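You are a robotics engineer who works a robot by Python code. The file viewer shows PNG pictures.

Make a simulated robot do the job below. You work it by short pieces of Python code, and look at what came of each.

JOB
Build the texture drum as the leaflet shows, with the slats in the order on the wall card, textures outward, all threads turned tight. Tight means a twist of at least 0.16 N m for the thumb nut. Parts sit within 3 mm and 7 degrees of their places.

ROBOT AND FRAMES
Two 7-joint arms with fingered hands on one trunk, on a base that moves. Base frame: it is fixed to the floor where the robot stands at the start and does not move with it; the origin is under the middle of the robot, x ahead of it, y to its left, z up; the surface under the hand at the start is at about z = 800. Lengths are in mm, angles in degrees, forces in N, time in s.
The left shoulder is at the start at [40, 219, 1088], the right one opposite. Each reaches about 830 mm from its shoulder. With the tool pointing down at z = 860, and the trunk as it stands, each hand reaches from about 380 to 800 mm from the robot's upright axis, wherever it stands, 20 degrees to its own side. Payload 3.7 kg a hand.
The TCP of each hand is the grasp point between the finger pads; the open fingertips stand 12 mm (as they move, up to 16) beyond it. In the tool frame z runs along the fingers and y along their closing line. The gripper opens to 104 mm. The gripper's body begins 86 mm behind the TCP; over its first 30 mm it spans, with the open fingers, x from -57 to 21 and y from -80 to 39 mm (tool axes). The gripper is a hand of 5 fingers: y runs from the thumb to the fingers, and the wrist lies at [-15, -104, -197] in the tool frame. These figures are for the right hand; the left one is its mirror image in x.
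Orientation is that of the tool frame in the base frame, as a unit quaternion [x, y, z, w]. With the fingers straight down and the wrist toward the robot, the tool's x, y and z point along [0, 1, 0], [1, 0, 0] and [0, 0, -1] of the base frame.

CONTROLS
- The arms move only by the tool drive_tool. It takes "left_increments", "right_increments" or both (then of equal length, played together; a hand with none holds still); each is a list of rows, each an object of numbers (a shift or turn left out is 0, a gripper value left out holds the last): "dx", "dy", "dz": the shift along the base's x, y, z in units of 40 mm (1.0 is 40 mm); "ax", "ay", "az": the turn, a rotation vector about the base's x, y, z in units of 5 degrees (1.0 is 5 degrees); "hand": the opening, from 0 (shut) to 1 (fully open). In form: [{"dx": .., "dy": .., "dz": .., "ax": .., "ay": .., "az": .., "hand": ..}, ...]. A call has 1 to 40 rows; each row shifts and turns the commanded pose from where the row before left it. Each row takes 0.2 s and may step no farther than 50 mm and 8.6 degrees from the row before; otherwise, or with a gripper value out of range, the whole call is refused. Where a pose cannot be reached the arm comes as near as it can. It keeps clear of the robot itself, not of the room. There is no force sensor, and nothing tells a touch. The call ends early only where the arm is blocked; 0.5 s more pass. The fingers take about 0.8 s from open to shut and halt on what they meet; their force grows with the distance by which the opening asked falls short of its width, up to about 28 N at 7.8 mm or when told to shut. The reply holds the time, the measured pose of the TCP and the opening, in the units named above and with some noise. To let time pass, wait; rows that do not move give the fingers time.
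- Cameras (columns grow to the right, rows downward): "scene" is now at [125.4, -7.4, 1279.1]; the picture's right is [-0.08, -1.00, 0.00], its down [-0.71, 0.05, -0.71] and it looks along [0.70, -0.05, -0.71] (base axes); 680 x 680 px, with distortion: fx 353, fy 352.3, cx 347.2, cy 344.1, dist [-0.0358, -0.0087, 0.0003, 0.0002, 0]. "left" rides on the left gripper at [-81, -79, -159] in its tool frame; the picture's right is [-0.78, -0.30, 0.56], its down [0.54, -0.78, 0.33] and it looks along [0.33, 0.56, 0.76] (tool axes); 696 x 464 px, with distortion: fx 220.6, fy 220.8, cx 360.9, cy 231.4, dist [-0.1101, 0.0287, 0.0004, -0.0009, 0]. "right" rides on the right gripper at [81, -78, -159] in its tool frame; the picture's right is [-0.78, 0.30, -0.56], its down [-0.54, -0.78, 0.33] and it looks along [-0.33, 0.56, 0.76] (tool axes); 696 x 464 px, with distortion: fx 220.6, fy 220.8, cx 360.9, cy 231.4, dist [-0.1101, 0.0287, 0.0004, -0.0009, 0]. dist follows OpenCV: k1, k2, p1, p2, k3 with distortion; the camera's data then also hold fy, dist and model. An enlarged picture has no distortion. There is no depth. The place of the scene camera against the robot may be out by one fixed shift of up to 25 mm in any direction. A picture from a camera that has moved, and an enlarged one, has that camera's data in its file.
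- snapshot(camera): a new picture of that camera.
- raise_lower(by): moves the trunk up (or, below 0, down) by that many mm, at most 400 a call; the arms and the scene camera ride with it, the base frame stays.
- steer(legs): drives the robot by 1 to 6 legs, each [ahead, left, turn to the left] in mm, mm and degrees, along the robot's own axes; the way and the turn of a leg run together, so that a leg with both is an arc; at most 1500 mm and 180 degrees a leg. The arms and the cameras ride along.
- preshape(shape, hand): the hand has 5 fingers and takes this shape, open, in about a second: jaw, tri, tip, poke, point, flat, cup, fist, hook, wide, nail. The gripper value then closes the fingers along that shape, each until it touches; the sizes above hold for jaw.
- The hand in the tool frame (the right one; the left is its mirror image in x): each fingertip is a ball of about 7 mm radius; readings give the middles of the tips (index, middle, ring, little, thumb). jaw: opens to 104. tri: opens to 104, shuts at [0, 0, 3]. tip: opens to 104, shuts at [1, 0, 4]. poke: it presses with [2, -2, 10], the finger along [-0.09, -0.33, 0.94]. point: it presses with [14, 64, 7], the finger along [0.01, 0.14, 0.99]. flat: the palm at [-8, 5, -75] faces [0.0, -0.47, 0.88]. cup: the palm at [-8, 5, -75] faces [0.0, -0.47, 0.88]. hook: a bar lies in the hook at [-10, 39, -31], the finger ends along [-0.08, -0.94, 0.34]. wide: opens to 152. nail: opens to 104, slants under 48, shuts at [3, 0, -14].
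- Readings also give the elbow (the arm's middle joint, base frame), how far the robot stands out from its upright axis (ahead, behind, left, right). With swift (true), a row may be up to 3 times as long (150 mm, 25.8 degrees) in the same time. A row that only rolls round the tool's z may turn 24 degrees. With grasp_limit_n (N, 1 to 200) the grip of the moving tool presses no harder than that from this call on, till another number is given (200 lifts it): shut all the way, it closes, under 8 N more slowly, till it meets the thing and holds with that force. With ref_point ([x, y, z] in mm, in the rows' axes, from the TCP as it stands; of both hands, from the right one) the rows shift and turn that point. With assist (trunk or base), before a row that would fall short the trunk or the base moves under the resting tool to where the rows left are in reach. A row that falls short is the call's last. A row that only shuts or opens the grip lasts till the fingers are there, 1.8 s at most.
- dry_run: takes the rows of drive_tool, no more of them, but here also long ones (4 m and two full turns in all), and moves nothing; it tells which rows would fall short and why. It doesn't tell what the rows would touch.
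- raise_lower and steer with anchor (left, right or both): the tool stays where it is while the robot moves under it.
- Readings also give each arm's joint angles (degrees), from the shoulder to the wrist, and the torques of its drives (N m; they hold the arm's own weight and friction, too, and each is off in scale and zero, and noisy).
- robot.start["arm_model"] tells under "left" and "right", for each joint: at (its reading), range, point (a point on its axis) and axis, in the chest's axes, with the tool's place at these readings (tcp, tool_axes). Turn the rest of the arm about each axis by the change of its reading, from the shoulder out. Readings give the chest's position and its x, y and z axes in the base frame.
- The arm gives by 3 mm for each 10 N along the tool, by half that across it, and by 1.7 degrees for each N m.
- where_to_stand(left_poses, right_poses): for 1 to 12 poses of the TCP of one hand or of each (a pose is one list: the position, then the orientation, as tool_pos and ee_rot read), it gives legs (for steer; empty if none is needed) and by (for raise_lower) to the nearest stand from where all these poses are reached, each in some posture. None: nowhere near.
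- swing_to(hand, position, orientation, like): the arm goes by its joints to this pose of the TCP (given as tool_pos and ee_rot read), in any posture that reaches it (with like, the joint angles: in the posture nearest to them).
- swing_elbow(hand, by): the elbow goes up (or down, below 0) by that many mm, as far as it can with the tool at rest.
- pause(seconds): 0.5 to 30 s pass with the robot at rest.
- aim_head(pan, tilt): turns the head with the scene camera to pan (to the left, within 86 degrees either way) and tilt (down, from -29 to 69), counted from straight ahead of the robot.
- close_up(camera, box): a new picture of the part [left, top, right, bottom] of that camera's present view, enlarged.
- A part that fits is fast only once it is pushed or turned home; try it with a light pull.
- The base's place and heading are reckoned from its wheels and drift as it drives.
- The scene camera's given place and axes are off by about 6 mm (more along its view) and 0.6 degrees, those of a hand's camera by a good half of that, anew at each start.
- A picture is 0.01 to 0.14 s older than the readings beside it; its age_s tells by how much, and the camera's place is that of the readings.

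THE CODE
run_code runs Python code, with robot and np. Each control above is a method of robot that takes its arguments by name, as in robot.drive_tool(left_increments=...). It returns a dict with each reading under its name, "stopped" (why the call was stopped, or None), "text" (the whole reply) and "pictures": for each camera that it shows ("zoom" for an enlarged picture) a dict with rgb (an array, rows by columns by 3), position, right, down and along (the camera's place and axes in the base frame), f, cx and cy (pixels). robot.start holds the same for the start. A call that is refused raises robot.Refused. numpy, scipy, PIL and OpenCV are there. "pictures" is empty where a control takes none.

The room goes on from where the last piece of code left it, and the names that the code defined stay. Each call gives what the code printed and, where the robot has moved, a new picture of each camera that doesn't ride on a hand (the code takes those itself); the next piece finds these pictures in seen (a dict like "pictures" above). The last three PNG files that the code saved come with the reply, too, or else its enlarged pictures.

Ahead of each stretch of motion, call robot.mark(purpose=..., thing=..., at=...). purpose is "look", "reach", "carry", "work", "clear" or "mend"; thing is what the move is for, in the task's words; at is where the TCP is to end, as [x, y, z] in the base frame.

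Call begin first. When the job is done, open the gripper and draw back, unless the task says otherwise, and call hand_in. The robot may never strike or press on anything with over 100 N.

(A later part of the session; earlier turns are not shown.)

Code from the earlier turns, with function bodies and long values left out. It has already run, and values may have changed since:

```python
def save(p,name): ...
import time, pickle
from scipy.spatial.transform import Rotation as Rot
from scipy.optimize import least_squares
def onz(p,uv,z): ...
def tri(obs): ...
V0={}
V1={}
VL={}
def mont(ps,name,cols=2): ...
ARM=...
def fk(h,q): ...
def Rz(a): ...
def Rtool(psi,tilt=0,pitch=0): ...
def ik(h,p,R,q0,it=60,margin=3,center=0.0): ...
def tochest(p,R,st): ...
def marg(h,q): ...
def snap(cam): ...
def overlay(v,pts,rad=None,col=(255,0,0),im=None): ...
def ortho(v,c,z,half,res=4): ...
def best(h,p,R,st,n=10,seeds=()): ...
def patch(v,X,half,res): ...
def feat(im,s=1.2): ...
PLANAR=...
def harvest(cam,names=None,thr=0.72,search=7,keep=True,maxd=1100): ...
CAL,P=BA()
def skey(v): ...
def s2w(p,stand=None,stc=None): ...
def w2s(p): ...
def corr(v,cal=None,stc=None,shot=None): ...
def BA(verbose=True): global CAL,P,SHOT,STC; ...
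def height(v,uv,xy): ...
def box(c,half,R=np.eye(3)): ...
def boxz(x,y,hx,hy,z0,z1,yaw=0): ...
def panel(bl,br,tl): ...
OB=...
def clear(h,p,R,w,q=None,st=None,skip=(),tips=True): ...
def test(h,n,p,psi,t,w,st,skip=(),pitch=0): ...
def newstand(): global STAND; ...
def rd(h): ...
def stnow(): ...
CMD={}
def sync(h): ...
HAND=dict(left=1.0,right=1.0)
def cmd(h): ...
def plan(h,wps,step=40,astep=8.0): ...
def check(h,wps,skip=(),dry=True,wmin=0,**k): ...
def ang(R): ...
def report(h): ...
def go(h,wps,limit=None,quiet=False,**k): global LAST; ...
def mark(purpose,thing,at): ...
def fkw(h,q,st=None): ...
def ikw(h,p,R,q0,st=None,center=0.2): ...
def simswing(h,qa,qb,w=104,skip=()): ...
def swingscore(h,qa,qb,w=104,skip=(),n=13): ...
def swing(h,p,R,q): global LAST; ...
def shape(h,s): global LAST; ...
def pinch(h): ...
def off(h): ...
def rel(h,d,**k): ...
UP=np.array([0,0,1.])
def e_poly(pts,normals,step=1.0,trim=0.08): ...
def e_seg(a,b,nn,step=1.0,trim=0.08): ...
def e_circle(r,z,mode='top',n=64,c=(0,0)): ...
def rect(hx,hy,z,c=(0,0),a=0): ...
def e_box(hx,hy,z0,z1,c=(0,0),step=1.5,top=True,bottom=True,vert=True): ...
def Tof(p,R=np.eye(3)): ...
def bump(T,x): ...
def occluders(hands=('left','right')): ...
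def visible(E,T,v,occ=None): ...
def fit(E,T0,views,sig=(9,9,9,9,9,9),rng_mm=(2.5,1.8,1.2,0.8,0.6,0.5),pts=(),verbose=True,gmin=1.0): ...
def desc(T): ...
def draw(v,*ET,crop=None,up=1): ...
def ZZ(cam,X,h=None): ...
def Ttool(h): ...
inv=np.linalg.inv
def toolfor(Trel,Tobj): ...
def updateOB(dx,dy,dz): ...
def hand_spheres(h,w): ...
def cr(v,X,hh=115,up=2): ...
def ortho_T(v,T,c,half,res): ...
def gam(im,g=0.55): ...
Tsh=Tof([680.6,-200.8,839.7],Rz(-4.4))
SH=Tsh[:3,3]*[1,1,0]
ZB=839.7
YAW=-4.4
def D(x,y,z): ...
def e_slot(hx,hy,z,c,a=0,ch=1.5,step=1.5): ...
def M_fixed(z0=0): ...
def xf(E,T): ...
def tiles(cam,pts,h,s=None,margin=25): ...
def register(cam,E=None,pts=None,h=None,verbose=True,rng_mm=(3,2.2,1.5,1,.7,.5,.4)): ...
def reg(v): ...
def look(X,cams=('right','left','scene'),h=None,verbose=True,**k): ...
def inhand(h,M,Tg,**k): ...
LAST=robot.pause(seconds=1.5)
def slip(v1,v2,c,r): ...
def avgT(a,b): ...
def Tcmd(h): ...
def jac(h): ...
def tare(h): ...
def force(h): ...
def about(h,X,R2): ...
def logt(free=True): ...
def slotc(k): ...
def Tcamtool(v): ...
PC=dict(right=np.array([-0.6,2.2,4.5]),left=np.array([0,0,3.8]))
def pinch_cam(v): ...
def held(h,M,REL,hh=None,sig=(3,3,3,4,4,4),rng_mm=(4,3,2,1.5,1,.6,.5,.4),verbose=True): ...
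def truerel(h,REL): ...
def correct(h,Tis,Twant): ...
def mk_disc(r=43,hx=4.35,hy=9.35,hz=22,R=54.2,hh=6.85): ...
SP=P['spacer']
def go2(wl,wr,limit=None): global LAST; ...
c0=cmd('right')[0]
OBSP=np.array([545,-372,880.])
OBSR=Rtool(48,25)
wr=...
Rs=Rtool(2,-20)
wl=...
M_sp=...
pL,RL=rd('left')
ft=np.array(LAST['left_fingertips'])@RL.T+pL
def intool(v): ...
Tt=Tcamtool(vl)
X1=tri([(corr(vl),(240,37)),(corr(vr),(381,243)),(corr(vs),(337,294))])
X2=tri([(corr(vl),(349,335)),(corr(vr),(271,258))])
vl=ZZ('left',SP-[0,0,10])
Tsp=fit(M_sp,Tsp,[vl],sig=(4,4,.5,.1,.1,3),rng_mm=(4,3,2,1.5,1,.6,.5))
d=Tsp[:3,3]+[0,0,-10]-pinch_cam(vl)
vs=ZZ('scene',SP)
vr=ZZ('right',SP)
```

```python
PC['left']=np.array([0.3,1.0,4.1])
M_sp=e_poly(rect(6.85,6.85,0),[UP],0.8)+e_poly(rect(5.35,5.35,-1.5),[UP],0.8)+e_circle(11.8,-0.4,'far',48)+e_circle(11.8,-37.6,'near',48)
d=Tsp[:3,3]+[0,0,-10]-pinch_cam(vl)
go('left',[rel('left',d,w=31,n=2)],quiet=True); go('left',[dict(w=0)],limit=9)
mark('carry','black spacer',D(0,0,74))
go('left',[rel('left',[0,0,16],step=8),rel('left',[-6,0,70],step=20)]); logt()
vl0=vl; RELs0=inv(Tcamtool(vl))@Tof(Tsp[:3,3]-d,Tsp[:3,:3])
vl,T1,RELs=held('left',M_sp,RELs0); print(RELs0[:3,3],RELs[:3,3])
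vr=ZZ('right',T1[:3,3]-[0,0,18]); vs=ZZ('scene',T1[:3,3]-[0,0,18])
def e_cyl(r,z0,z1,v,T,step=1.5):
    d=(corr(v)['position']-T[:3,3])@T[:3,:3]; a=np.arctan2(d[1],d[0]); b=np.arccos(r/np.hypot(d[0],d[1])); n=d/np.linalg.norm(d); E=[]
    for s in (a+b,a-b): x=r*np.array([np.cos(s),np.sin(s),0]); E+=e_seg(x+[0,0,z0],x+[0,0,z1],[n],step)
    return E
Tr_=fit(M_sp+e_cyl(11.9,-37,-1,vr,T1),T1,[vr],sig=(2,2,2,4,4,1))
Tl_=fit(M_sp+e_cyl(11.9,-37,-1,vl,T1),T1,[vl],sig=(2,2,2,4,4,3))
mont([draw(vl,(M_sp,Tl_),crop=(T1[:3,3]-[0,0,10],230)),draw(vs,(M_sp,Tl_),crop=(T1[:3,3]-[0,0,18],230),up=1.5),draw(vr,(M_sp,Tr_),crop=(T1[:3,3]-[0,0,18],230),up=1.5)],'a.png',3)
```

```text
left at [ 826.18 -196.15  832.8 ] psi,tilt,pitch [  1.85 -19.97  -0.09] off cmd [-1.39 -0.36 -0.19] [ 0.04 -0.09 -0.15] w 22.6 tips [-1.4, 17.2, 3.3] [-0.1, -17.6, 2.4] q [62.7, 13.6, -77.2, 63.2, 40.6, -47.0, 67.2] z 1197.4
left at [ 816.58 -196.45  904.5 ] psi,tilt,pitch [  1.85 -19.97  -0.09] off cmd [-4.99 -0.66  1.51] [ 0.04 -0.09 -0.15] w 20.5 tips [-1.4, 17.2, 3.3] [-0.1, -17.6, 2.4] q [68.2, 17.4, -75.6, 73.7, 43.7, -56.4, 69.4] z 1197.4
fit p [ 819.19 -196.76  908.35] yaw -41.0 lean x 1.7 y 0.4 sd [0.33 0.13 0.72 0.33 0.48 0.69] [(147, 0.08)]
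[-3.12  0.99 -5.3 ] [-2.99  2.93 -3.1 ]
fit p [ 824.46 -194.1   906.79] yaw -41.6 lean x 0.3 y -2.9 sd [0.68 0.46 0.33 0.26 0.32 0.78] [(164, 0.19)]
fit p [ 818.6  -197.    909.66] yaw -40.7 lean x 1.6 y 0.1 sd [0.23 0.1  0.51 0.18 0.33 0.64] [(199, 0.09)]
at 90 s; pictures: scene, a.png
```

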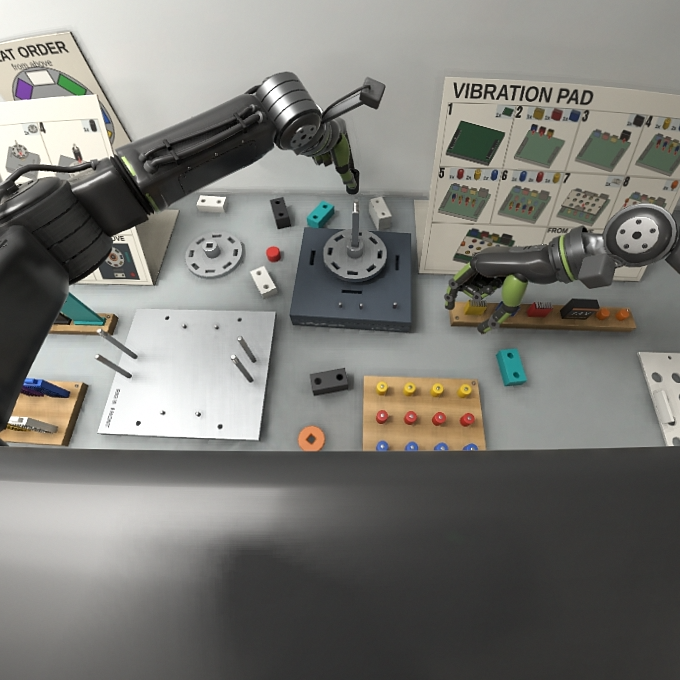

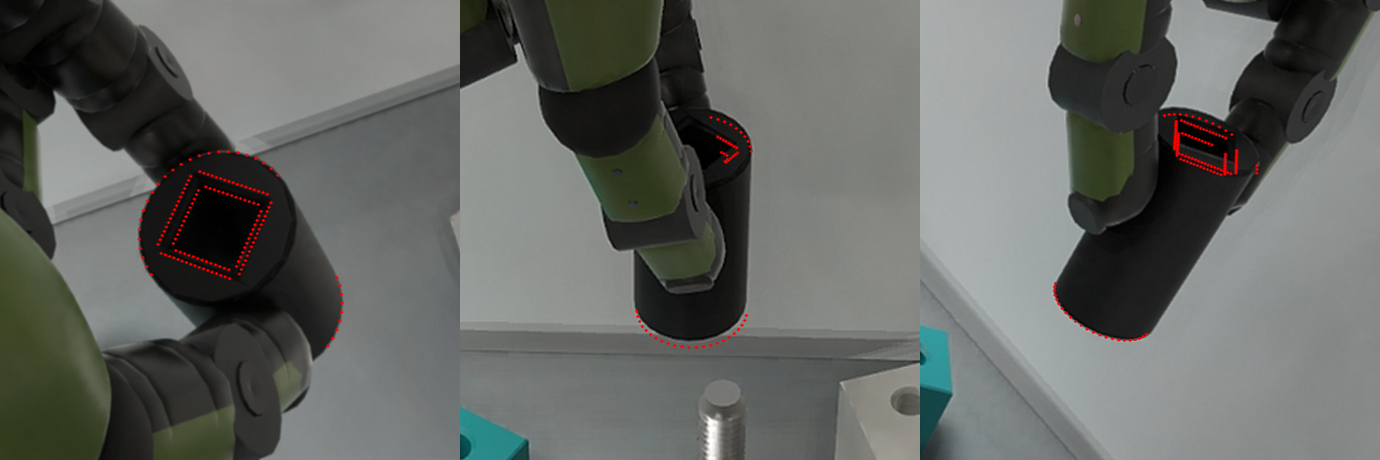

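```python
RELs=truerel('left',inv(Tcamtool(vl))@Tl_)
p1,R1=toolfor(RELs,Tof(SH+[0,0,1018],Rz(YAW))); print(p1,ang(R1))
wps=[dict(p=[775,-195,1000],R=Rtool(14,-20),step=30),dict(p=p1+[25,0,8],R=R1,step=28),dict(p=p1,step=13)]
check('left',wps,wmin=22)
go('left',wps); logt()
Tp=Tcmd('left')@RELs
Tdisc=Tof(D(0,0,20),Rz(-5.2))
FIXED=list(M_fixed(43))+list(xf(M_dslots:=sum([e_poly(rect(4.35,9.35,0,slotc(k),45*k),[UP],1.5) for k in range(8)],[]),inv(Tsh)@Tdisc))
A=look(Tp[:3,3]-[0,0,30],cams=('left','right','scene'))
def fitcyl(M,r,z0,z1,T,views,**k):
    return fit(M+sum([e_cyl(r,z0,z1,v,T) for v in views[:1]],[]),T,views,**k)
Ts_=[fit(M_sp+e_cyl(11.9,-37,-1,v,Tp),Tp,[v],sig=(3,3,1,1.5,1.5,3),rng_mm=(4,3,2,1.5,1,.6,.5)) for v in A]
print([t[:3,3]-38*t[:3,2]-SH for t in Ts_])
mont([draw(v,(M_sp,t),(FIXED,Tsh),crop=(Tp[:3,3]-[0,0,28],230),up=u) for v,t,u in zip(A,Ts_,(1,1.2,1.4))],'a.png',3)
```

```text
[ 678.52 -200.06 1012.44] [ 38.43 -19.89  -1.65]
11 rows; q [ 95.  14. -97. 108.  53. -98. 139.] err 0.0 [((28.3, 0, 3), 'wall'), ((45.2, 10, 0), 'shaft'), ((85.5, 0, 7), 'disc'), ((92.5, 0, 0), 'spacer'), ((102.4, 1, 7), 'hub')]
every row is in reach
left fingertips at the last pose, as now bent (base frame): [[693.0, -196.0, 1009.0], [658.0, -186.0, 1065.0], [645.0, -173.0, 1065.0], [636.0, -163.0, 1066.0], [665.0, -216.0, 1009.0]]
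left at [ 675.48 -200.61 1012.5 ] psi,tilt,pitch [ 38.29 -19.65  -1.74] off cmd [-3.04 -0.56  0.06] [ 0.24  0.08 -0.13] w 20.5 tips [-1.4, 17.2, 3.3] [-0.1, -17.6, 2.4] q [79.8, 13.4, -80.8, 109.1, 39.5, -110.0, 127.5] z 1196.1
reg left 6 shift at target [ 0.23 -0.31 -0.22] rot [ 0.16 -0.14 -0.  ]
reg right 6 shift at target [-0.35 -0.45 -0.02] rot [ 0.02 -0.18  0.04]
reg scene 6 shift at target [-0.88 -0.49 -0.73] rot [-0.05 -0.18 -0.03]
fit p [ 678.9  -201.15 1017.24] yaw -4.6 lean x 0.1 y -0.2 sd [0.14 0.21 0.47 0.23 0.25 0.64] [(200, 0.13)]
fit p [ 676.79 -203.18 1019.25] yaw -4.4 lean x -0.3 y -0.1 sd [0.34 0.39 0.09 0.24 0.33 1.9 ] [(132, 0.09)]
fit p [ 678.76 -201.48 1017.78] yaw -4.4 lean x 0.1 y -0.8 sd [1.15 0.27 0.91 0.54 1.28 2.99] [(39, 0.02)]
[array([ -1.75,  -0.22, 979.24]), array([ -3.64,  -2.28, 981.25]), array([ -1.89,  -0.18, 979.78])]
at 93 s; pictures: scene, a.png
```

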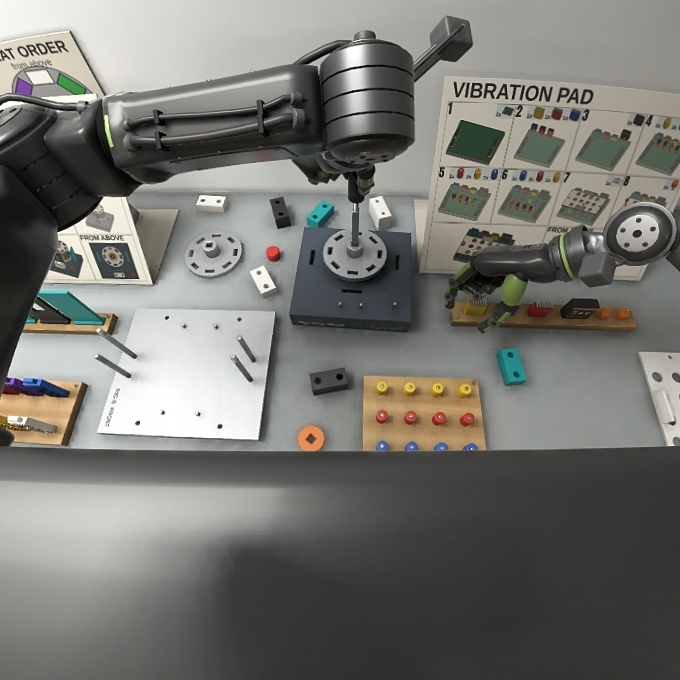

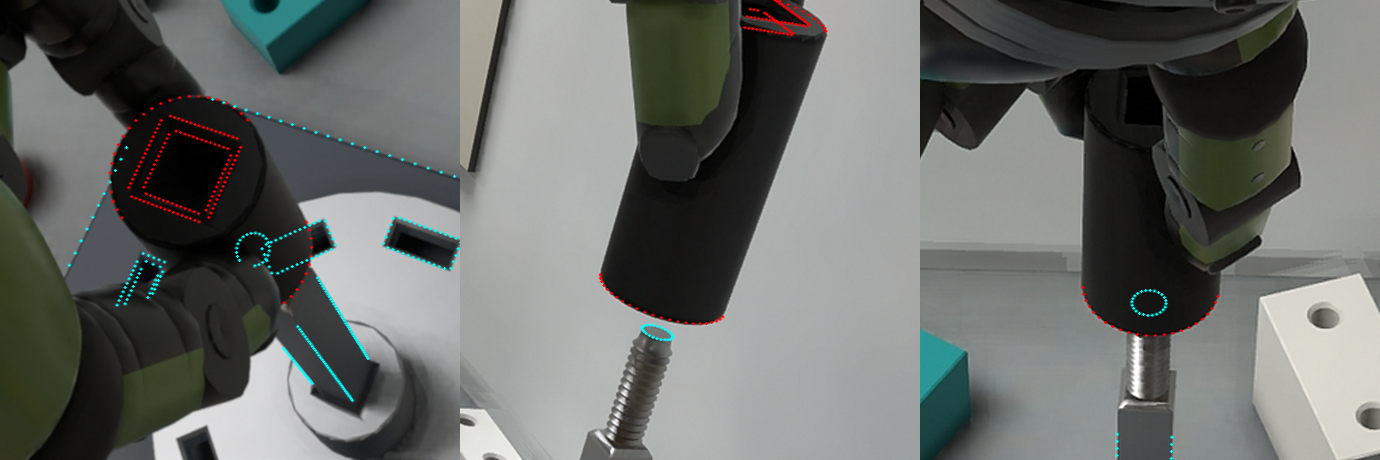

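```python
p2=cmd('left')[0]+[1.4,0.2,0]; tare('left'); o0=off('left')
mark('work','black spacer',p2-[0,0,98])
go('left',[dict(p=p2-[0,0,3]),dict(p=p2-[0,0,19],step=8),dict(p=p2-[0,0,35],step=4)]); F=force('left'); print('F',F)
vl,T1,R_=held('left',M_sp,inv(Tcamtool(A[0]))@Ts_[0],rng_mm=(2,1.5,1,.6,.5)); print((inv(Tcamtool(A[0]))@Ts_[0])[:3,3],R_[:3,3])
if F[2]<2.5 and off('left')[2]<2:
    go('left',[dict(p=p2-[0,0,91],step=12)],quiet=True); tare('left'); go('left',[dict(p=p2-[0,0,102],step=3.7)]); print('F',force('left'))
vl=ZZ('left',D(0,0,65)); vr=ZZ('right',D(0,0,60)); vs=ZZ('scene',D(0,0,60))
mont([cr(v,D(0,0,60),hh,230/hh) for v,hh in zip((vl,vr,vs),(220,200,200))],'a.png',3)
```

```text
left at [ 677.58 -200.41  976.  ] psi,tilt,pitch [ 38.32 -19.69  -1.62] off cmd [-2.34 -0.56 -1.44] [ 0.15  0.15 -0.1 ] w 20.5 tips [-1.4, 17.2, 3.3] [-0.1, -17.6, 2.4] q [78.6, 14.1, -86.8, 108.1, 37.6, -105.1, 130.9] z 1201.3
F [ 0.09 -0.11 -0.44]
fit p [ 679.99 -198.34  980.48] yaw -4.7 lean x 0.0 y 0.3 sd [0.2  0.3  0.68 0.26 0.52 0.63] [(151, 0.11)]
[-3.8   2.2  -4.38] [-2.79  3.14 -2.53]
left at [ 677.08 -201.71  912.4 ] psi,tilt,pitch [ 38.27 -19.96  -1.63] off cmd [-2.84 -1.86  1.96] [-0.06 -0.02 -0.16] w 20.3 tips [-1.4, 17.2, 3.3] [-0.2, -16.0, 1.6] q [73.1, 14.0, -92.5, 105.0, 30.7, -99.6, 133.7] z 1198.3
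F [ 0.29 -0.39  5.03]
at 97 s; pictures: scene, a.png
```

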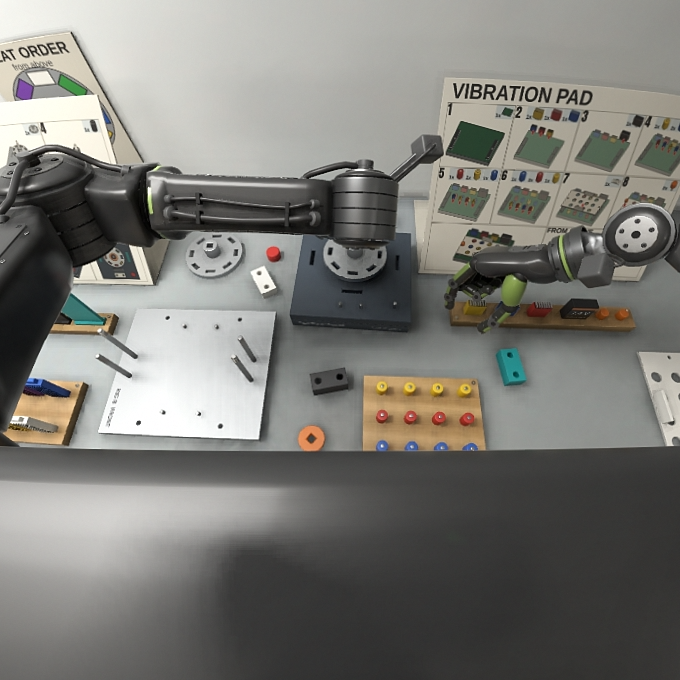

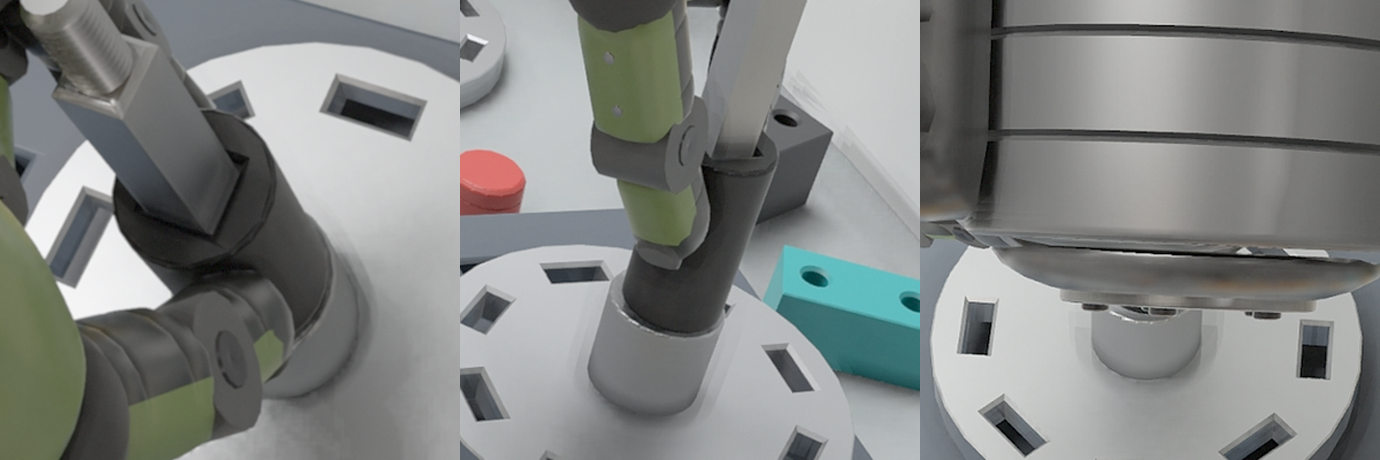

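```python
a1,a0=corr(V1['rack']),corr(V0['rack2'])
for n,u1,u0 in [('topFL',(536,298),(365,183)),('topFR',(619,369),(478,180)),('topBR',(644,352),(494,147)),('botFR',(563,517),(567,315)),('botBR',(584,503),(583,284)),('wtopFL',(371,391),(262,381)),('wtopFR',(453,465),(384,378)),('wtopBR',(480,449),(402,341)),('wbotBR',(433,598),(507,472)),('wbotFR',(407,613),(490,507))]:
    X,r=tri([(a1,u1),(a0,u0)]); print(n,X,r)
print({n:P[n] for n in P if n[0]=='s' and n!='spacer'})
zt=P['sblue'][2]
mont([gam(ortho(VL['rack'],P['swhite'],zt,22,10),.8),gam(ortho(VL['rack'],P['swhite'],zt-8,22,10),.8),gam(ortho(VL['rack'],P['sblue'],zt-8,22,10),.8)],'a.png',3)
```

```text
topFL [431.03 281.61 879.63] [0.69 0.69]
topFR [428.68 253.38 880.69] [0.42 0.42]
topBR [441.78 255.35 876.87] [0.28 0.28]
botFR [424.24 250.76 828.15] [0.47 0.47]
botBR [439.21 254.02 820.04] [0.12 0.12]
wtopFL [376.44 284.33 878.28] [0.28 0.28]
wtopFR [373.91 255.84 880.35] [0.41 0.41]
wtopBR [384.84 256.78 877.97] [0.15 0.15]
wbotBR [382.05 254.48 822.79] [0.16 0.16]
wbotFR [370.99 253.68 826.06] [0.3 0.3]
{'sblue': array([437.74, 268.94, 885.58]), 'sgreen': array([385.2 , 401.44, 885.6 ]), 'sorange': array([384.13, 358.34, 885.59]), 'spurple': array([438.88, 312.78, 885.57]), 'sred': array([440.46, 356.5 , 885.6 ]), 'swhite': array([381.97, 271.32, 885.59]), 'syellow': array([383.36, 314.84, 885.59])}
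at 97 s; pictures: a.png
```

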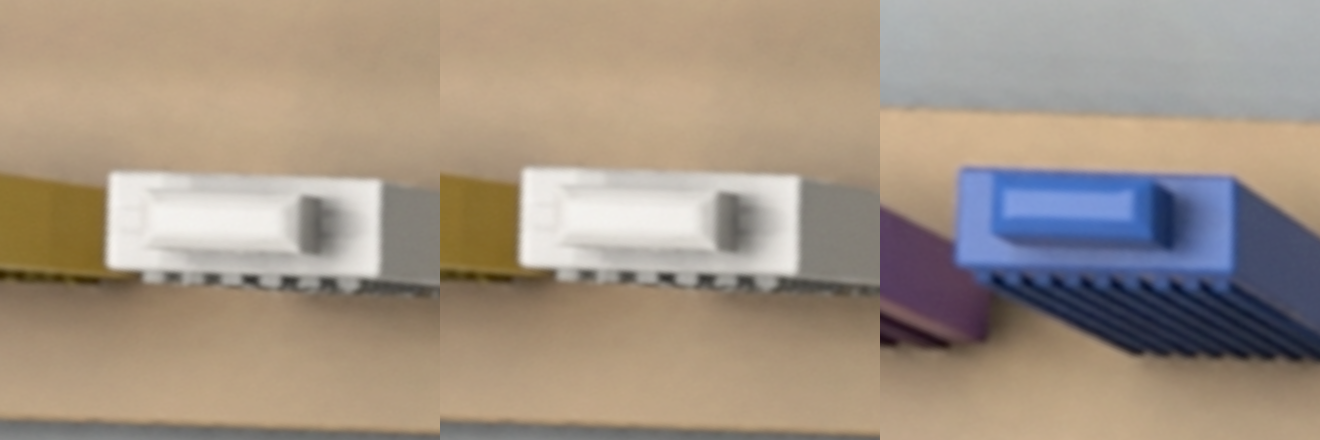

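```python
def mk_slat(w=14,t=5,H=60,tw=7.5,tt=2.5,th=8,ch=1.2,bottom=True):
    E=e_box(t,w,-H,0,step=1.5)
    E+=e_poly(rect(tt-ch,tw-ch,th),[UP],1.2)+e_box(tt,tw,0,th-ch,step=1.2,bottom=False)
    if bottom: E+=e_box(tt,tw,-H-th+ch,-H,step=1.2,top=False,bottom=True)
    return E
RV=[V1['rack'],V0['rack2'],VL['rack']]
T0=Tof(P['swhite']-[0,0,8],Rz(-1.4))
for kw in (dict(),dict(H=58),dict(H=62),dict(w=13.6),dict(w=14.4),dict(t=5.4),dict(t=4.7),dict(th=7),dict(th=9),dict(tt=2.8),dict(tw=7.8)):
    print(kw,end=' '); fit(mk_slat(bottom=False,**kw),T0,RV,sig=(3,3,3,.3,.3,2),rng_mm=(2,1.2,.8,.6))
M_r=mk_slat(bottom=False); T=fit(M_r,T0,RV,sig=(3,3,3,.3,.3,2),rng_mm=(2,1.2,.8,.6))
mont([draw(v,(M_r,T),crop=(T[:3,3]-[0,0,26],230),up=u) for v,u in zip(RV,(1.8,1.6,2.6))],'a.png',3)
```

```text
{} fit p [381.68 271.42 877.  ] yaw -2.3 lean x -0.1 y 0.0 sd [0.03 0.05 0.07 0.08 0.05 0.13] [(201, 0.11), (190, 0.24), (174, 0.11)]
{'H': 58} fit p [381.79 271.49 876.62] yaw -1.9 lean x 0.5 y 0.5 sd [0.03 0.05 0.07 0.08 0.06 0.13] [(200, 0.13), (180, 0.26), (175, 0.16)]
{'H': 62} fit p [381.69 271.39 877.15] yaw -2.7 lean x -0.3 y -0.1 sd [0.03 0.05 0.07 0.09 0.06 0.14] [(193, 0.14), (200, 0.31), (178, 0.1)]
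{'w': 13.6} fit p [381.72 271.11 877.01] yaw -2.8 lean x -0.2 y 0.2 sd [0.03 0.05 0.07 0.08 0.05 0.13] [(222, 0.13), (194, 0.26), (172, 0.11)]
{'w': 14.4} fit p [381.78 271.57 876.86] yaw -3.0 lean x -0.2 y -0.2 sd [0.03 0.05 0.07 0.08 0.05 0.13] [(194, 0.11), (186, 0.23), (175, 0.12)]
{'t': 5.4} fit p [381.81 271.52 876.97] yaw -2.6 lean x -0.5 y -0.3 sd [0.04 0.05 0.07 0.08 0.06 0.15] [(189, 0.22), (200, 0.18), (166, 0.25)]
{'t': 4.7} fit p [381.71 271.24 877.12] yaw -3.7 lean x -0.1 y 0.2 sd [0.04 0.05 0.07 0.08 0.06 0.13] [(234, 0.17), (220, 0.33), (163, 0.19)]
{'th': 7} fit p [381.73 271.41 877.34] yaw -2.2 lean x 0.1 y 0.1 sd [0.03 0.05 0.07 0.08 0.06 0.13] [(193, 0.24), (188, 0.12), (173, 0.13)]
{'th': 9} fit p [381.69 271.35 877.14] yaw -2.2 lean x -0.0 y -0.1 sd [0.03 0.05 0.07 0.08 0.06 0.13] [(197, 0.17), (193, 0.18), (177, 0.14)]
{'tt': 2.8} fit p [381.76 271.37 877.27] yaw -2.2 lean x 0.1 y -0.0 sd [0.03 0.05 0.07 0.08 0.05 0.13] [(198, 0.15), (210, 0.19), (181, 0.14)]
{'tw': 7.8} fit p [381.67 271.46 877.02] yaw -2.3 lean x -0.1 y 0.1 sd [0.03 0.05 0.07 0.08 0.05 0.13] [(206, 0.11), (193, 0.24), (180, 0.12)]
fit p [381.68 271.42 877.  ] yaw -2.3 lean x -0.1 y 0.0 sd [0.03 0.05 0.07 0.08 0.05 0.13] [(201, 0.11), (190, 0.24), (174, 0.11)]
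at 97 s; pictures: a.png
```

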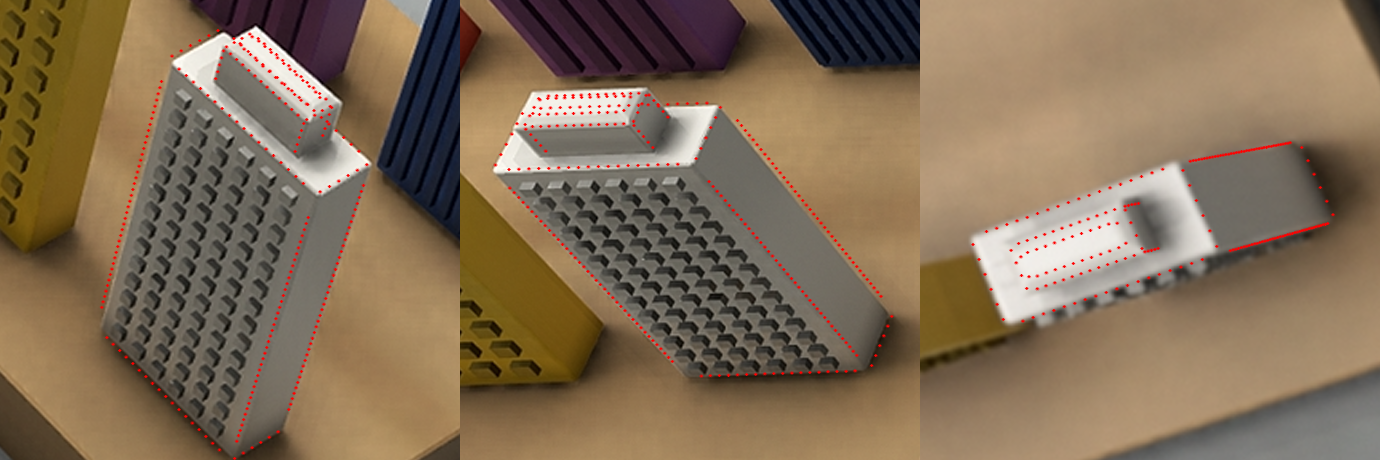

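```python
def mk_slat(w=13.85,t=4.9,H=60,tw=7.5,tt=2.5,th=8.7,ch=1.3,bottom=True):
    E=e_box(t,w,-H,0,step=1.5)
    E+=e_poly(rect(tt-ch,tw-ch,th),[UP],1.2)+e_box(tt,tw,0,th-ch,step=1.2,bottom=False)
    if bottom: E+=e_box(tt,tw,-H-th+ch,-H,step=1.2,top=False,bottom=True)
    return E
M_r=mk_slat(bottom=False); M_s=mk_slat()
register('right',verbose=True)
pL,RL=rd('left'); S_=hand_spheres('left',20); X=S_[:,:3]@RL.T+pL
v=reg(ZZ('right',pL+[0,0,35],75)); v['rgb']=gam(v['rgb'],.7)
vl=ZZ('left',pL+RL@[0,-10,-30],150); vl['rgb']=gam(vl['rgb'],.7)
mont([overlay(v,X[:31],S_[:31,3]),overlay(corr(vl),X[:31],S_[:31,3])],'a.png',2)
```

```text
reg right 6 shift at target [-0.31 -0.24 -0.31] rot [ 0.03 -0.1   0.04]
at 97 s; pictures: a.png
```

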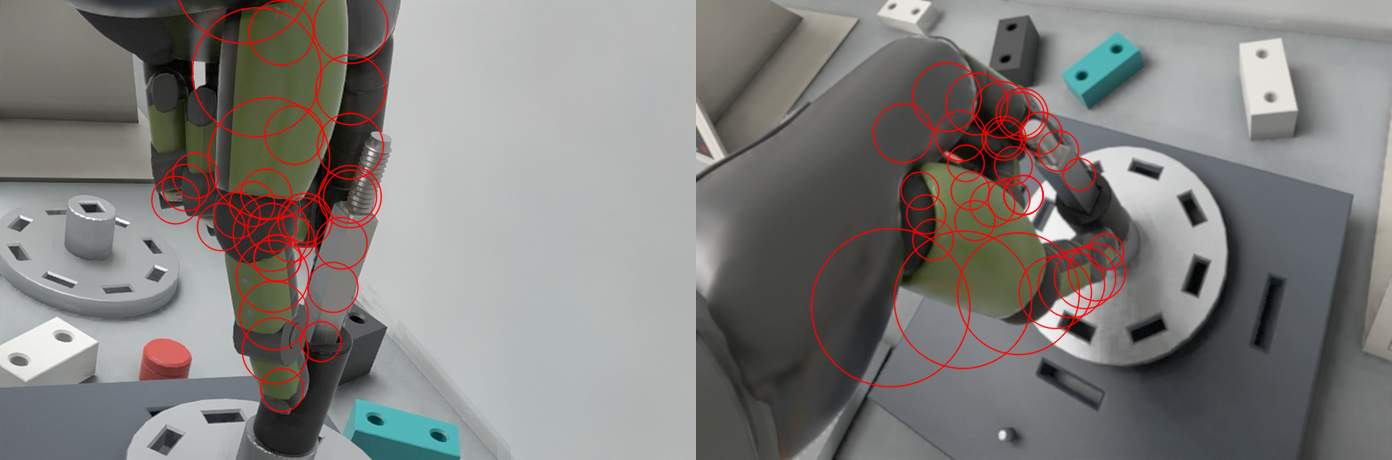

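```python
SL={}
P['spink']=P['sred']+(P['sred']-P['spurple'])
for n in ['orange','purple','white','green','pink','blue','yellow','red']:
    print(n,end=' '); SL[n]=fit(M_r,Tof(P['s'+n]-[0,0,8.6],Rz(-1.8)),[V1['rack'],V0['rack2'],V0['rack1'],VL['rack']],sig=(2,2,1,.7,.7,2),rng_mm=(2,1.2,.8,.6))
for k in ('slatsF','slatsB','spacer','hub'): OB.pop(k,None)
def setslat(n,T): OB['s_'+n]=box(T[:3,3]-30*T[:3,2],(5.6,14,30),T[:3,:3]); OB['t_'+n]=box(T[:3,3]+4.35*T[:3,2],(2.5,7.5,4.35),T[:3,:3])
for n in SL: setslat(n,SL[n])
OB['spacerA']=boxz(*SH[:2],11.5,4.8,ZB,ZB+80,YAW)
for a_ in (45,90,135): OB['spacer%d'%a_]=boxz(*SH[:2],11.5,4.8,ZB,ZB+80,YAW+a_)
OB['shaft']=boxz(*SH[:2],5,5,ZB,ZB+115,YAW); OB['thread']=boxz(*SH[:2],3.8,3.8,ZB,ZB+135,YAW)
OB['postsL']=boxz(487,164,22,5,801,910,-1.7); OB['postsR']=boxz(481,-35,22,5,801,910,-1.7)
ANG=dict(white=0,purple=45,orange=90,pink=135,red=180,yellow=-135,blue=-90,green=-45)
def slotT(n,Td=None):
    Td=Tdisc if Td is None else Td; a=ANG[n]; return Td@Tof(Rz(a)@[43,0,60],Rz(a+180))
def grip(flip,t,side,down):
    """slat pose -> tool pose"""
    R=Rtool(180 if flip else 0,-t); c=Rz(180 if flip else 0)@[0,side,0]+[-0.5,0,-down]
    return Tof(c-R@[0,0,3.8],R)
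GR=dict(orange=(0,25,3,6.5),purple=(1,28,4,5.5),white=(1,33,4,6.5),green=(1,30,4,6.5),yellow=(0,25,2,6.5),red=(0,25,3,6.5),pink=(0,22,2,5.5),blue=(1,33,4,6))
def tt(h,n,T,w,st,skip=(),seeds=()):
    o=best(h,T[:3,3],T[:3,:3],st,6,seeds); o2=[x for x in o if x[1][5]<0]
    print(n,ang(T[:3,:3]).round(),'m',round(o[0][0]) if o else None,(round(o2[0][0]),o2[0][1].round()) if o2 else (o[0][1].round() if o else None),clear(h,T[:3,3],T[:3,:3],w,o[0][1] if o else None,st,skip,False)[:3])
st=stnow(); keep=dict(OB)
for n,g in GR.items():
    G=grip(*g); tt('left','pick '+n,SL[n]@G,24,st,('s_'+n,'t_'+n)); setslat(n,slotT(n)); tt('left','  put '+n,slotT(n)@G,14,st,('s_'+n,'t_'+n))
OB.clear(); OB.update(keep)
```

```text
orange fit p [385.04 360.17 875.89] yaw -2.5 lean x 0.6 y 0.4 sd [0.03 0.06 0.07 0.09 0.05 0.11] [(173, 0.14), (104, 0.09), (250, 0.15), (183, 0.29)]
purple fit p [439.23 313.79 876.34] yaw -1.7 lean x 0.1 y 0.4 sd [0.04 0.05 0.07 0.08 0.06 0.1 ] [(186, 0.37), (231, 0.17), (138, 0.11), (251, 0.19)]
white fit p [381.57 271.45 876.86] yaw -2.2 lean x -0.2 y 0.3 sd [0.04 0.05 0.07 0.08 0.06 0.14] [(217, 0.2), (224, 0.34), (42, 0.27), (177, 0.18)]
green fit p [385.03 402.06 878.  ] yaw -2.4 lean x 0.5 y 0.7 sd [0.04 0.07 0.07 0.1  0.06 0.12] [(222, 0.32), (233, 0.14), (150, 0.25)]
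pink fit p [439.64 398.74 879.28] yaw -3.1 lean x -0.6 y -0.4 sd [0.11 0.12 0.13 0.1  0.08 0.13] [(233, 0.21), (59, 0.25), (225, 0.12), (75, 0.37)]
blue fit p [437.37 269.01 877.75] yaw -3.2 lean x 0.2 y 0.2 sd [0.04 0.05 0.07 0.07 0.05 0.12] [(256, 0.15), (245, 0.27), (258, 0.29)]
yellow fit p [383.21 315.77 876.47] yaw -2.6 lean x -0.2 y -0.4 sd [0.03 0.05 0.06 0.08 0.05 0.09] [(173, 0.38), (253, 0.12), (240, 0.13), (174, 0.15)]
red fit p [439.61 356.64 877.81] yaw -1.4 lean x -0.5 y -0.4 sd [0.06 0.07 0.07 0.07 0.05 0.09] [(208, 0.24), (229, 0.13), (228, 0.12), (171, 0.25)]
pick orange [ -2. -25.   1.] m 25 (25, array([-37.,  39.,  64.,  89.,  93., -90., -36.])) [(0.5, 't_green', 22), (7.5, 's_green', 16), (10.6, 't_pink', 26)]
  put orange [-95. -25.  -0.] m 29 (23, array([ 71.,  10., -68.,  44., 108., -92., -56.])) [(2.9, 'shaft', 3), (4.6, 'thread', 3), (5.0, 'spacer45', 0)]
pick purple [178. -28.  -0.] m 9 (5, array([  74.,   78., -103.,  110.,   78., -110., -137.])) [(0.6, 't_blue', 22), (8.7, 's_blue', 16), (14.7, 't_white', 26)]
  put purple [ 40. -28.  -0.] m 20 (20, array([ 26.,  -1., -36., 107., -17., -95.,  81.])) [(3.3, 'shaft', 8), (3.4, 'spacer45', 7), (3.5, 'spacer90', 7)]
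pick white [178. -33.   0.] m 6 (6, array([ -60.,  128.,    8.,  125.,   92.,  -77., -115.])) [(12.1, 's_blue', 7), (13.4, 't_blue', 7), (36.1, 'postsL', 44)]
  put white [ -5. -33.   0.] m 46 (46, array([ 65.,  32., -81.,  98.,  45., -46.,  80.])) [(2.8, 'spacer45', 7), (2.8, 'spacerA', 7), (3.0, 'shaft', 7)]
pick green [178. -29.  -0.] m 28 (14, array([ 41.,  -9.,  74., 108., -83., -82.,  99.])) [(10.1, 't_yellow', 25), (11.0, 's_pink', 7), (11.8, 't_pink', 7)]
  put green [-50. -30.  -0.] m 40 (40, array([ 61.,  17., -62.,  69.,  90., -62.,  -3.])) [(2.7, 'spacer135', 7), (2.7, 'spacerA', 7), (3.8, 'shaft', 7)]
pick yellow [ -3. -25.  -0.] m 30 (30, array([ -12.,  117.,  -75.,  101., -128.,  -50., -123.])) [(14.8, 't_red', 26), (15.6, 's_red', 26), (21.7, 's_pink', 32)]
  put yellow [ 40. -25.   0.] m 27 (12, array([  19.,  -11.,  -44.,  110.,  -30., -102.,   80.])) [(4.1, 'shaft', 3), (4.8, 'spacer45', 0), (4.8, 'spacerA', 0)]
pick red [ -1. -25.  -1.] m 27 (27, array([-29.,  41.,  58.,  88.,  88., -88., -32.])) [(1.7, 't_pink', 22), (8.8, 's_pink', 16), (67.6, 'tray', 32)]
  put red [ -5. -25.   0.] m 26 (26, array([ 55.,  34., -73., 118.,  33., -68.,  84.])) [(1.7, 't_orange', 29), (2.9, 'shaft', 3), (4.6, 'thread', 3)]
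pick pink [ -3. -22.  -1.] m 39 (28, array([-29.,  48.,  58.,  79.,  91., -87., -39.])) [(58.0, 'tray', 32), (78.8, 'table', 0), (91.5, 'guards', 26)]
  put pink [-50. -22.  -0.] m 49 (49, array([ 59.,  34., -65.,  95.,  83., -59.,   7.])) [(2.7, 'shaft', 3), (3.5, 't_orange', 16), (3.9, 'thread', 3)]
pick blue [177. -33.  -0.] m 6 (5, array([  81.,   70., -113.,  115.,   81., -110., -122.])) [(22.9, 'postsL', 42), (65.9, 'rig', 32), (75.5, 'table', 0)]
  put blue [-95. -33.   0.] m None None [(3.0, 'shaft', 7), (3.2, 'spacer135', 7), (3.2, 'spacer90', 7)]
at 97 s; pictures: none, as the robot has not moved
```

```python
GR=dict(orange=(0,24,3,5.5),purple=(1,27,4,5.2),white=(1,32,4,6),green=(1,30,4,6),yellow=(0,25,2,6),red=(0,24,3,5.5),pink=(0,22,2,5.5),blue=(1,31,4,6))
def psi_of(T,flip=False):
    a=ang(T[:3,:3]); p=a[0]
    if p>120: p-=360
    return p,a[1]
def seg_wps(pa,aa,pb,ab,n):
    return [dict(p=pa+(pb-pa)*t,R=Rtool(*(np.array(aa)+(np.array(ab)-np.array(aa))*t))) for t in np.arange(1,n+1)/n]
def dry(h,wps):
    rows,_=plan(h,wps,step=400,astep=60); t=robot.dry_run(**{h+'_increments':rows})['text']; return len(rows),t.split('\n')[0]
def cyc(n,pprev,aprev):
    G=grip(*GR[n]); A_=SL[n]@G; B_=slotT(n)@G; pa,pb=A_[:3,3],B_[:3,3]; aa,ab=psi_of(A_),psi_of(B_)
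    up=lambda p,z:np.array([p[0],p[1],z])
    W=[dict(p=up(pprev,1000))]+seg_wps(up(pprev,1000),aprev,up(pa,960),aa,4)+[dict(p=pa),dict(p=up(pa,980))]+seg_wps(up(pa,980),aa,up(pb,1010),ab,4)+[dict(p=pb)]
    return W,pb,ab
p0,R0=cmd('left'); a0=(38.3,-20)
for n in GR:
    W,pb,ab=cyc(n,p0,a0); print(n,dry('left',W))
```

```text
orange (12, 'left hand would fall short: row 3, 4, 5, 6, 7, 8 (row 3: joint 4 at its end (1 is at the shoulder); short by 122.0 mm and 8.0 degrees; another posture of the arm reaches the last pose; with assist the robot looks for a place from which the rows are in reach)')
purple (12, 'left hand would fall short: row 7 (row 7: joint 3, 6 at its end (1 is at the shoulder); short by 17.0 mm and 0.0 degrees; another posture of the arm reaches the last pose; with assist the robot looks for a place from which the rows are in reach)')
white (12, 'left hand would fall short: row 5, 7, 11 (row 5: joint 3, 6 at its end (1 is at the shoulder); short by 8.0 mm and 3.0 degrees; another posture of the arm reaches the last pose; with assist the robot looks for a place from which the rows are in reach)')
green (12, 'left hand would fall short: row 5, 6, 10, 11, 12 (row 5: joint 3, 6 at its end (1 is at the shoulder); short by 87.0 mm and 29.0 degrees; another posture of the arm reaches the last pose; with assist the robot looks for a place from which the rows are in reach)')
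yellow (12, 'left hand would fall short: row 3, 4, 5, 6, 7, 8, 9, 10 (row 3: joint 4 at its end (1 is at the shoulder); short by 111.0 mm and 8.0 degrees; another posture of the arm reaches the last pose; with assist the robot looks for a place from which the rows are in reach)')
red (12, 'left hand would fall short: row 3 (row 3: joint 4 at its end (1 is at the shoulder); short by 58.0 mm and 3.0 degrees; another posture of the arm reaches the last pose; with assist the robot looks for a place from which the rows are in reach)')
pink (12, 'every row is in reach')
blue (12, 'every row is in reach')
at 97 s; pictures: scene
```

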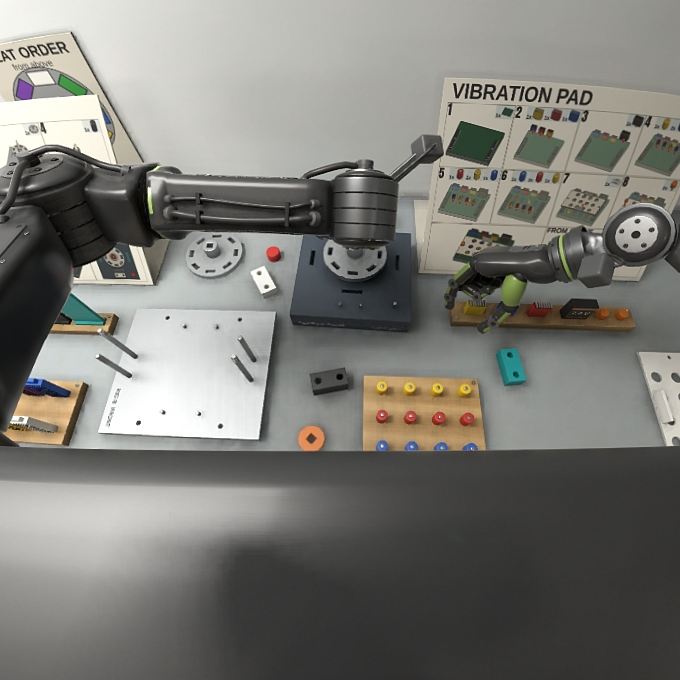

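```python
def maxmargin(h,T,st,seeds):
    pc,Rc=tochest(T[:3,3],T[:3,:3],st); bm=(-99,None)
    r=ARM[h]['rng']
    for s in seeds:
        q,e,el=ik(h,pc,Rc,s,50,margin=0,center=0.5)
        if e<1 and q[5]<0:
            m=marg(h,q)
            if m>bm[0]: bm=(m,q)
        elif bm[0]<0 and q[5]<0 and -e/3>bm[0]: bm=(-e/3,q)
    return bm
seeds180=[[74,78,-103,110,78,-110,-137],[100,70,-130,110,85,-100,-130]]; seeds0=[[40,80,-70,90,60,-50,30],[60,60,-90,90,20,-50,80]]; seedsD=[[65,20,-80,80,60,-70,30],[71,10,-68,44,108,-92,-56],[70,10,-90,105,30,-100,130]]
PO={}
for n,g in GR.items():
    G=grip(*g); PO['k'+n]=(Tof([0,0,20])@SL[n]@G,seeds180 if g[0] else seeds0); PO['p'+n]=(slotT(n)@G,seedsD)
t0=time.time()
for st in [(193,-189,0,1197),(193,-189,0,1231),(193,-150,0,1231),(193,-150,-10,1231),(193,-110,-10,1231),(193,-110,-20,1231),(193,-70,-20,1231),(193,-189,10,1231)]:
    print(st,{k:round(maxmargin('left',T,st,s)[0]) for k,(T,s) in PO.items() if k in('korange','kpurple','kwhite','kgreen','kblue','kyellow','porange','ppurple','pgreen','pyellow','pblue')})
print(time.time()-t0)
save(dict(rgb=np.zeros((8,8,3),np.uint8)),'a.png')
```

```text
(193, -189, 0, 1197) {'korange': 18, 'porange': 25, 'kpurple': 3, 'ppurple': 18, 'kwhite': 1, 'kgreen': 9, 'pgreen': 42, 'kyellow': 15, 'pyellow': 6, 'kblue': 3, 'pblue': -1}
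(193, -189, 0, 1231) {'korange': 18, 'porange': 26, 'kpurple': 7, 'ppurple': 21, 'kwhite': 6, 'kgreen': 13, 'pgreen': 41, 'kyellow': 16, 'pyellow': 11, 'kblue': 7, 'pblue': -3}
(193, -150, 0, 1231) {'korange': 17, 'porange': 27, 'kpurple': 8, 'ppurple': 20, 'kwhite': 7, 'kgreen': 10, 'pgreen': 35, 'kyellow': 15, 'pyellow': 11, 'kblue': 8, 'pblue': -7}
(193, -150, -10, 1231) {'korange': 3, 'porange': 33, 'kpurple': 11, 'ppurple': 15, 'kwhite': 11, 'kgreen': 27, 'pgreen': 52, 'kyellow': -99, 'pyellow': 8, 'kblue': 8, 'pblue': 26}
(193, -110, -10, 1231) {'korange': -99, 'porange': 34, 'kpurple': 10, 'ppurple': 15, 'kwhite': 10, 'kgreen': 22, 'pgreen': 46, 'kyellow': -99, 'pyellow': 8, 'kblue': 9, 'pblue': 8}
(193, -110, -20, 1231) {'korange': -99, 'porange': 39, 'kpurple': 18, 'ppurple': 11, 'kwhite': 6, 'kgreen': 19, 'pgreen': 60, 'kyellow': -99, 'pyellow': 9, 'kblue': 14, 'pblue': 34}
(193, -70, -20, 1231) {'korange': -99, 'porange': 40, 'kpurple': 15, 'ppurple': 11, 'kwhite': 4, 'kgreen': 14, 'pgreen': 55, 'kyellow': -99, 'pyellow': 7, 'kblue': 13, 'pblue': 31}
(193, -189, 10, 1231) {'korange': 21, 'porange': -4, 'kpurple': 9, 'ppurple': 26, 'kwhite': 7, 'kgreen': 9, 'pgreen': 24, 'kyellow': 24, 'pyellow': 15, 'kblue': 9, 'pblue': -14}
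2.697741985321045
at 97 s; pictures: a.png
```

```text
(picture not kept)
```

```python
mark('clear','black spacer',cmd('left')[0]+[-25,30,60])
go('left',[dict(w=36,n=3)],limit=200,quiet=True)
def trunk(by):
    global LAST
    z0=LAST['chest position'][2]; LAST=robot.raise_lower(by=by)
    for h in CMD: CMD[h][0]=CMD[h][0]+[0,0,by]
    print('trunk',LAST['chest position'][2]-z0,LAST['stopped'],LAST['trunk travel left (down, up)'])
trunk(33); report('left'); report('right')
EXTRA=dict(left=None,right=None)
_hs=hand_spheres
def clear(h,p,R,w,q=None,st=None,skip=(),tips=True):
    S=_hs(h,w)
    if not tips: S=S[2:]
    if EXTRA[h] is not None: S=np.vstack([S,EXTRA[h]])
    X=S[:,:3]@R.T+p; r=S[:,3]
    if q is not None:
        pts=fk(h,q)[2]; pts=(pts+[2,2,0])@Rz(st[2]).T+[st[0],st[1],st[3]]
        A=np.array([pts[i]+(pts[j]-pts[i])*t for i,j in ((3,5),(5,6)) for t in np.linspace(0,1,6)]); X=np.vstack([X,A]); r=np.r_[r,np.full(len(A),50)]
    names=[n for n in OB if n not in skip]; C_=np.array([OB[n][0] for n in names]); H_=np.array([OB[n][1] for n in names]); R_=np.array([OB[n][2] for n in names])
    d=np.abs(np.einsum('bki,bij->bkj',X[None]-C_[:,None],R_))-H_[:,None]; d=np.linalg.norm(np.maximum(d,0),axis=2)+np.minimum(d.max(2),0)-r
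    m=d.min(1); o=np.argsort(m)[:4]
    return [(round(float(m[i]),1),names[i],int(d[i].argmin())) for i in o]
def Rof(a): return Rtool(*a)
def spline(nodes,step=38,astep=8.0):
    """nodes: (x,y,z,psi,tilt,pitch); corner-rounded path sampled into rows"""
    N=np.array(nodes,float)
    for k in range(3):
        if len(N)>2: N=np.vstack([N[:1]]+[np.array([.75*a+.25*b,.25*a+.75*b]) for a,b in zip(N[:-1],N[1:])]+[N[-1:]])
    d=np.diff(N,axis=0); c=np.maximum(np.linalg.norm(d[:,:3],axis=1)/step,np.linalg.norm(d[:,3:],axis=1)/astep); s=np.r_[0,np.cumsum(c)]; n=int(np.ceil(s[-1]))
    t=np.arange(1,n+1)/n*s[-1]; Q=np.stack([np.interp(t,s,N[:,k]) for k in range(6)],1)
    return [dict(p=q[:3],R=Rof(q[3:]),step=49,astep=8.55) for q in Q]
def node(p,R,psi_near=None):
    y=R[:,1]; psi=np.degrees(np.arctan2(y[1],y[0]))
    if psi_near is not None: psi+=360*np.round((psi_near-psi)/360)
    for i in range(4):
        e=Rot.from_matrix(Rtool(psi).T@R).as_rotvec(); s=least_squares(lambda a:Rot.from_matrix(Rtool(*a).T@R).as_rotvec(),[psi,np.degrees(e[1]),0]); return np.r_[p,s.x]
def pathclear(h,wps,w,skip=()):
    q=np.array(LAST[h+'_joint angles']); st=stnow(); worst=(999,)
    for i,wp in enumerate(wps):
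        pc,Rc=tochest(wp['p'],wp['R'],st); q,e,el=ik(h,pc,Rc,q,8,margin=0)
        c=clear(h,wp['p'],wp['R'],w,q if e<20 else None,st,skip,True)[0]
        if c[0]<worst[0]: worst=c+(i,)
    return worst
def reach(h,wps):
    if len(wps)>40:
        k=int(np.ceil(len(wps)/40)); wps=wps[::-1][::k][::-1]
    rows,_=plan(h,[dict(p=w['p'],R=w.get('R')) for w in wps],step=400,astep=80); t=robot.dry_run(**{h+'_increments':rows})['text'].split('\n')[0]; return t.startswith('every'),t
def search(h,head,tail,vias,w,after=(),skip=(),minc=12,tries=40,cskip=(0,0)):
    cands=[]
    for v in vias:
        wps=spline(head+list(v)+tail); N=np.array(head+list(v)+tail); d=np.diff(N,axis=0)
        cands.append((len(wps)+0.004*np.linalg.norm(d[:,:3],axis=1).sum()+0.01*np.linalg.norm(d[:,3:],axis=1).sum(),wps,v))
    cands.sort(key=lambda c:c[0]); n=0; last=None
    for c,wps,v in cands:
        cl=pathclear(h,wps[cskip[0]:len(wps)-cskip[1]],w,skip)
        if cl[0]<minc: last=last or cl; continue
        ok,t=reach(h,wps+list(after)); n+=1
        if ok: print('path',len(wps),'rows via',np.round(v).tolist(),'clear',cl,'tried',n); return wps
        last=t
        if n>=tries: break
    print('no path',n,last)
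n='orange'; G=grip(*GR[n]); TA=SL[n]@G; nA=node(TA[:3,3],TA[:3,:3]); n0=node(*cmd('left'))
head=[n0,n0+[-22,30,25,-5,0,0]]; tail=[nA+[0,0,75,0,0,0],nA+[0,0,35,0,0,0]]
vias=[[np.array([x,y,z,ps,-22,0])] for x in (520,560,600) for y in (60,120,180) for z in (950,980) for ps in (0,-20,-40,-60)]
t0=time.time(); W=search('left',head,tail,vias,30,after=[dict(p=TA[:3,3])],cskip=(1,0)); print(time.time()-t0)
```

```text
trunk 31.399999999999864 None [-468.0, 3.0]
left at [ 677.68 -200.71  942.9 ] psi,tilt,pitch [ 38.26 -19.85  -1.58] off cmd [-2.24 -0.86 -0.54] [-0.01  0.08 -0.16] w 34.4 tips [0.2, 25.0, 3.3] [0.3, -25.6, 3.4] q [73.6, 14.0, -93.1, 105.2, 31.4, -99.4, 134.2] z 1229.1
right at [ 545.66 -370.47  913.1 ] psi,tilt,pitch [47.71 25.42 -0.07] off cmd [0.66 1.37 0.1 ] [ 0.34  0.26 -0.28] w 43.7 tips [0.6, 29.1, 4.0] [-0.6, -29.2, 3.6] q [75.2, 71.0, -101.5, 115.2, 110.3, -35.1, -15.3] z 1229.1
path 18 rows via [[520, 120, 950, 0, -22, 0]] clear (22.1, 't_orange', 0, 16) tried 1
0.258420467376709
at 100 s; pictures: scene
```

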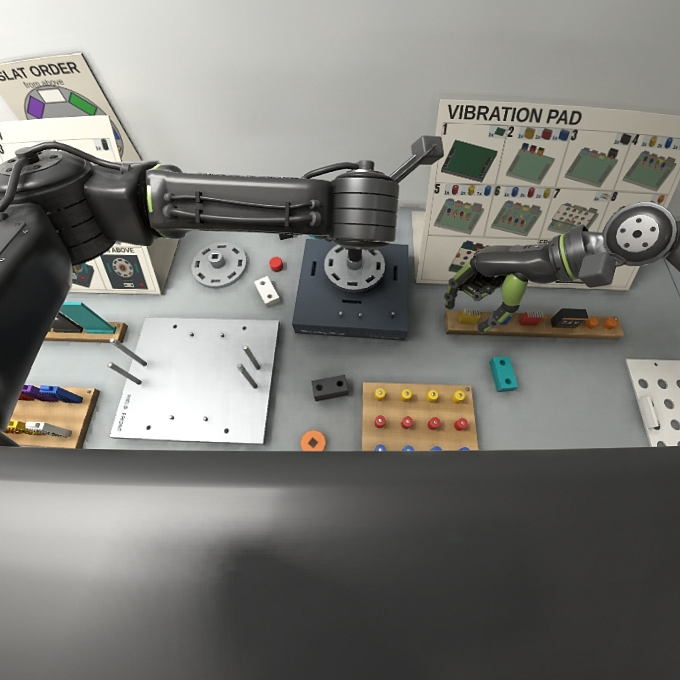

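```python
def withw(wps,w,k0=2,k1=None):
    wps=[dict(x) for x in wps]; k1=k1 or min(len(wps),k0+5); w0=None
    for i in range(k0,k1): wps[i]['wf']=(i-k0+1)/(k1-k0)
    return wps,w
def gow(h,wps,w,k0=2,k1=None,**k):
    w0=HAND[h]*104; wps,_=withw(wps,w,k0,k1)
    for x in wps:
        if 'wf' in x: x['w']=w0+(w-w0)*x['wf']
    return go(h,wps,**k)
mark('reach','orange slat',TA[:3,3])
gow('left',W,26,k0=4); logt()
def see_slat(n,T0=None,sig=(4,4,1,1,1,3),hh=None):
    T0=SL[n] if T0 is None else T0
    v=ZZ('left',T0[:3,3]-[0,0,22],hh); T=fit(M_r,T0,[v],sig=sig,rng_mm=(4,3,2,1.5,1,.6,.5,.4)); return v,T
v,T=see_slat('orange',hh=70)
mont([draw(v,(M_r,T)),snap('left')],'a.png',2)
```

```text
left at [381.63 365.26 909.1 ] psi,tilt,pitch [ -2.22 -24.42   0.43] off cmd [-3.08  0.54  0.27] [ 0.04 -0.17  0.26] w 23.6 tips [-0.1, 19.2, 3.7] [0.2, -20.6, 2.4] q [95.7, 124.1, -119.3, 90.2, 134.9, -54.5, -51.8] z 1231.7
fit p [385.16 359.79 876.47] yaw -1.2 lean x -1.1 y -1.5 sd [0.31 0.07 0.82 0.16 0.14 0.41] [(144, 0.15)]
at 105 s; pictures: scene, a.png
```

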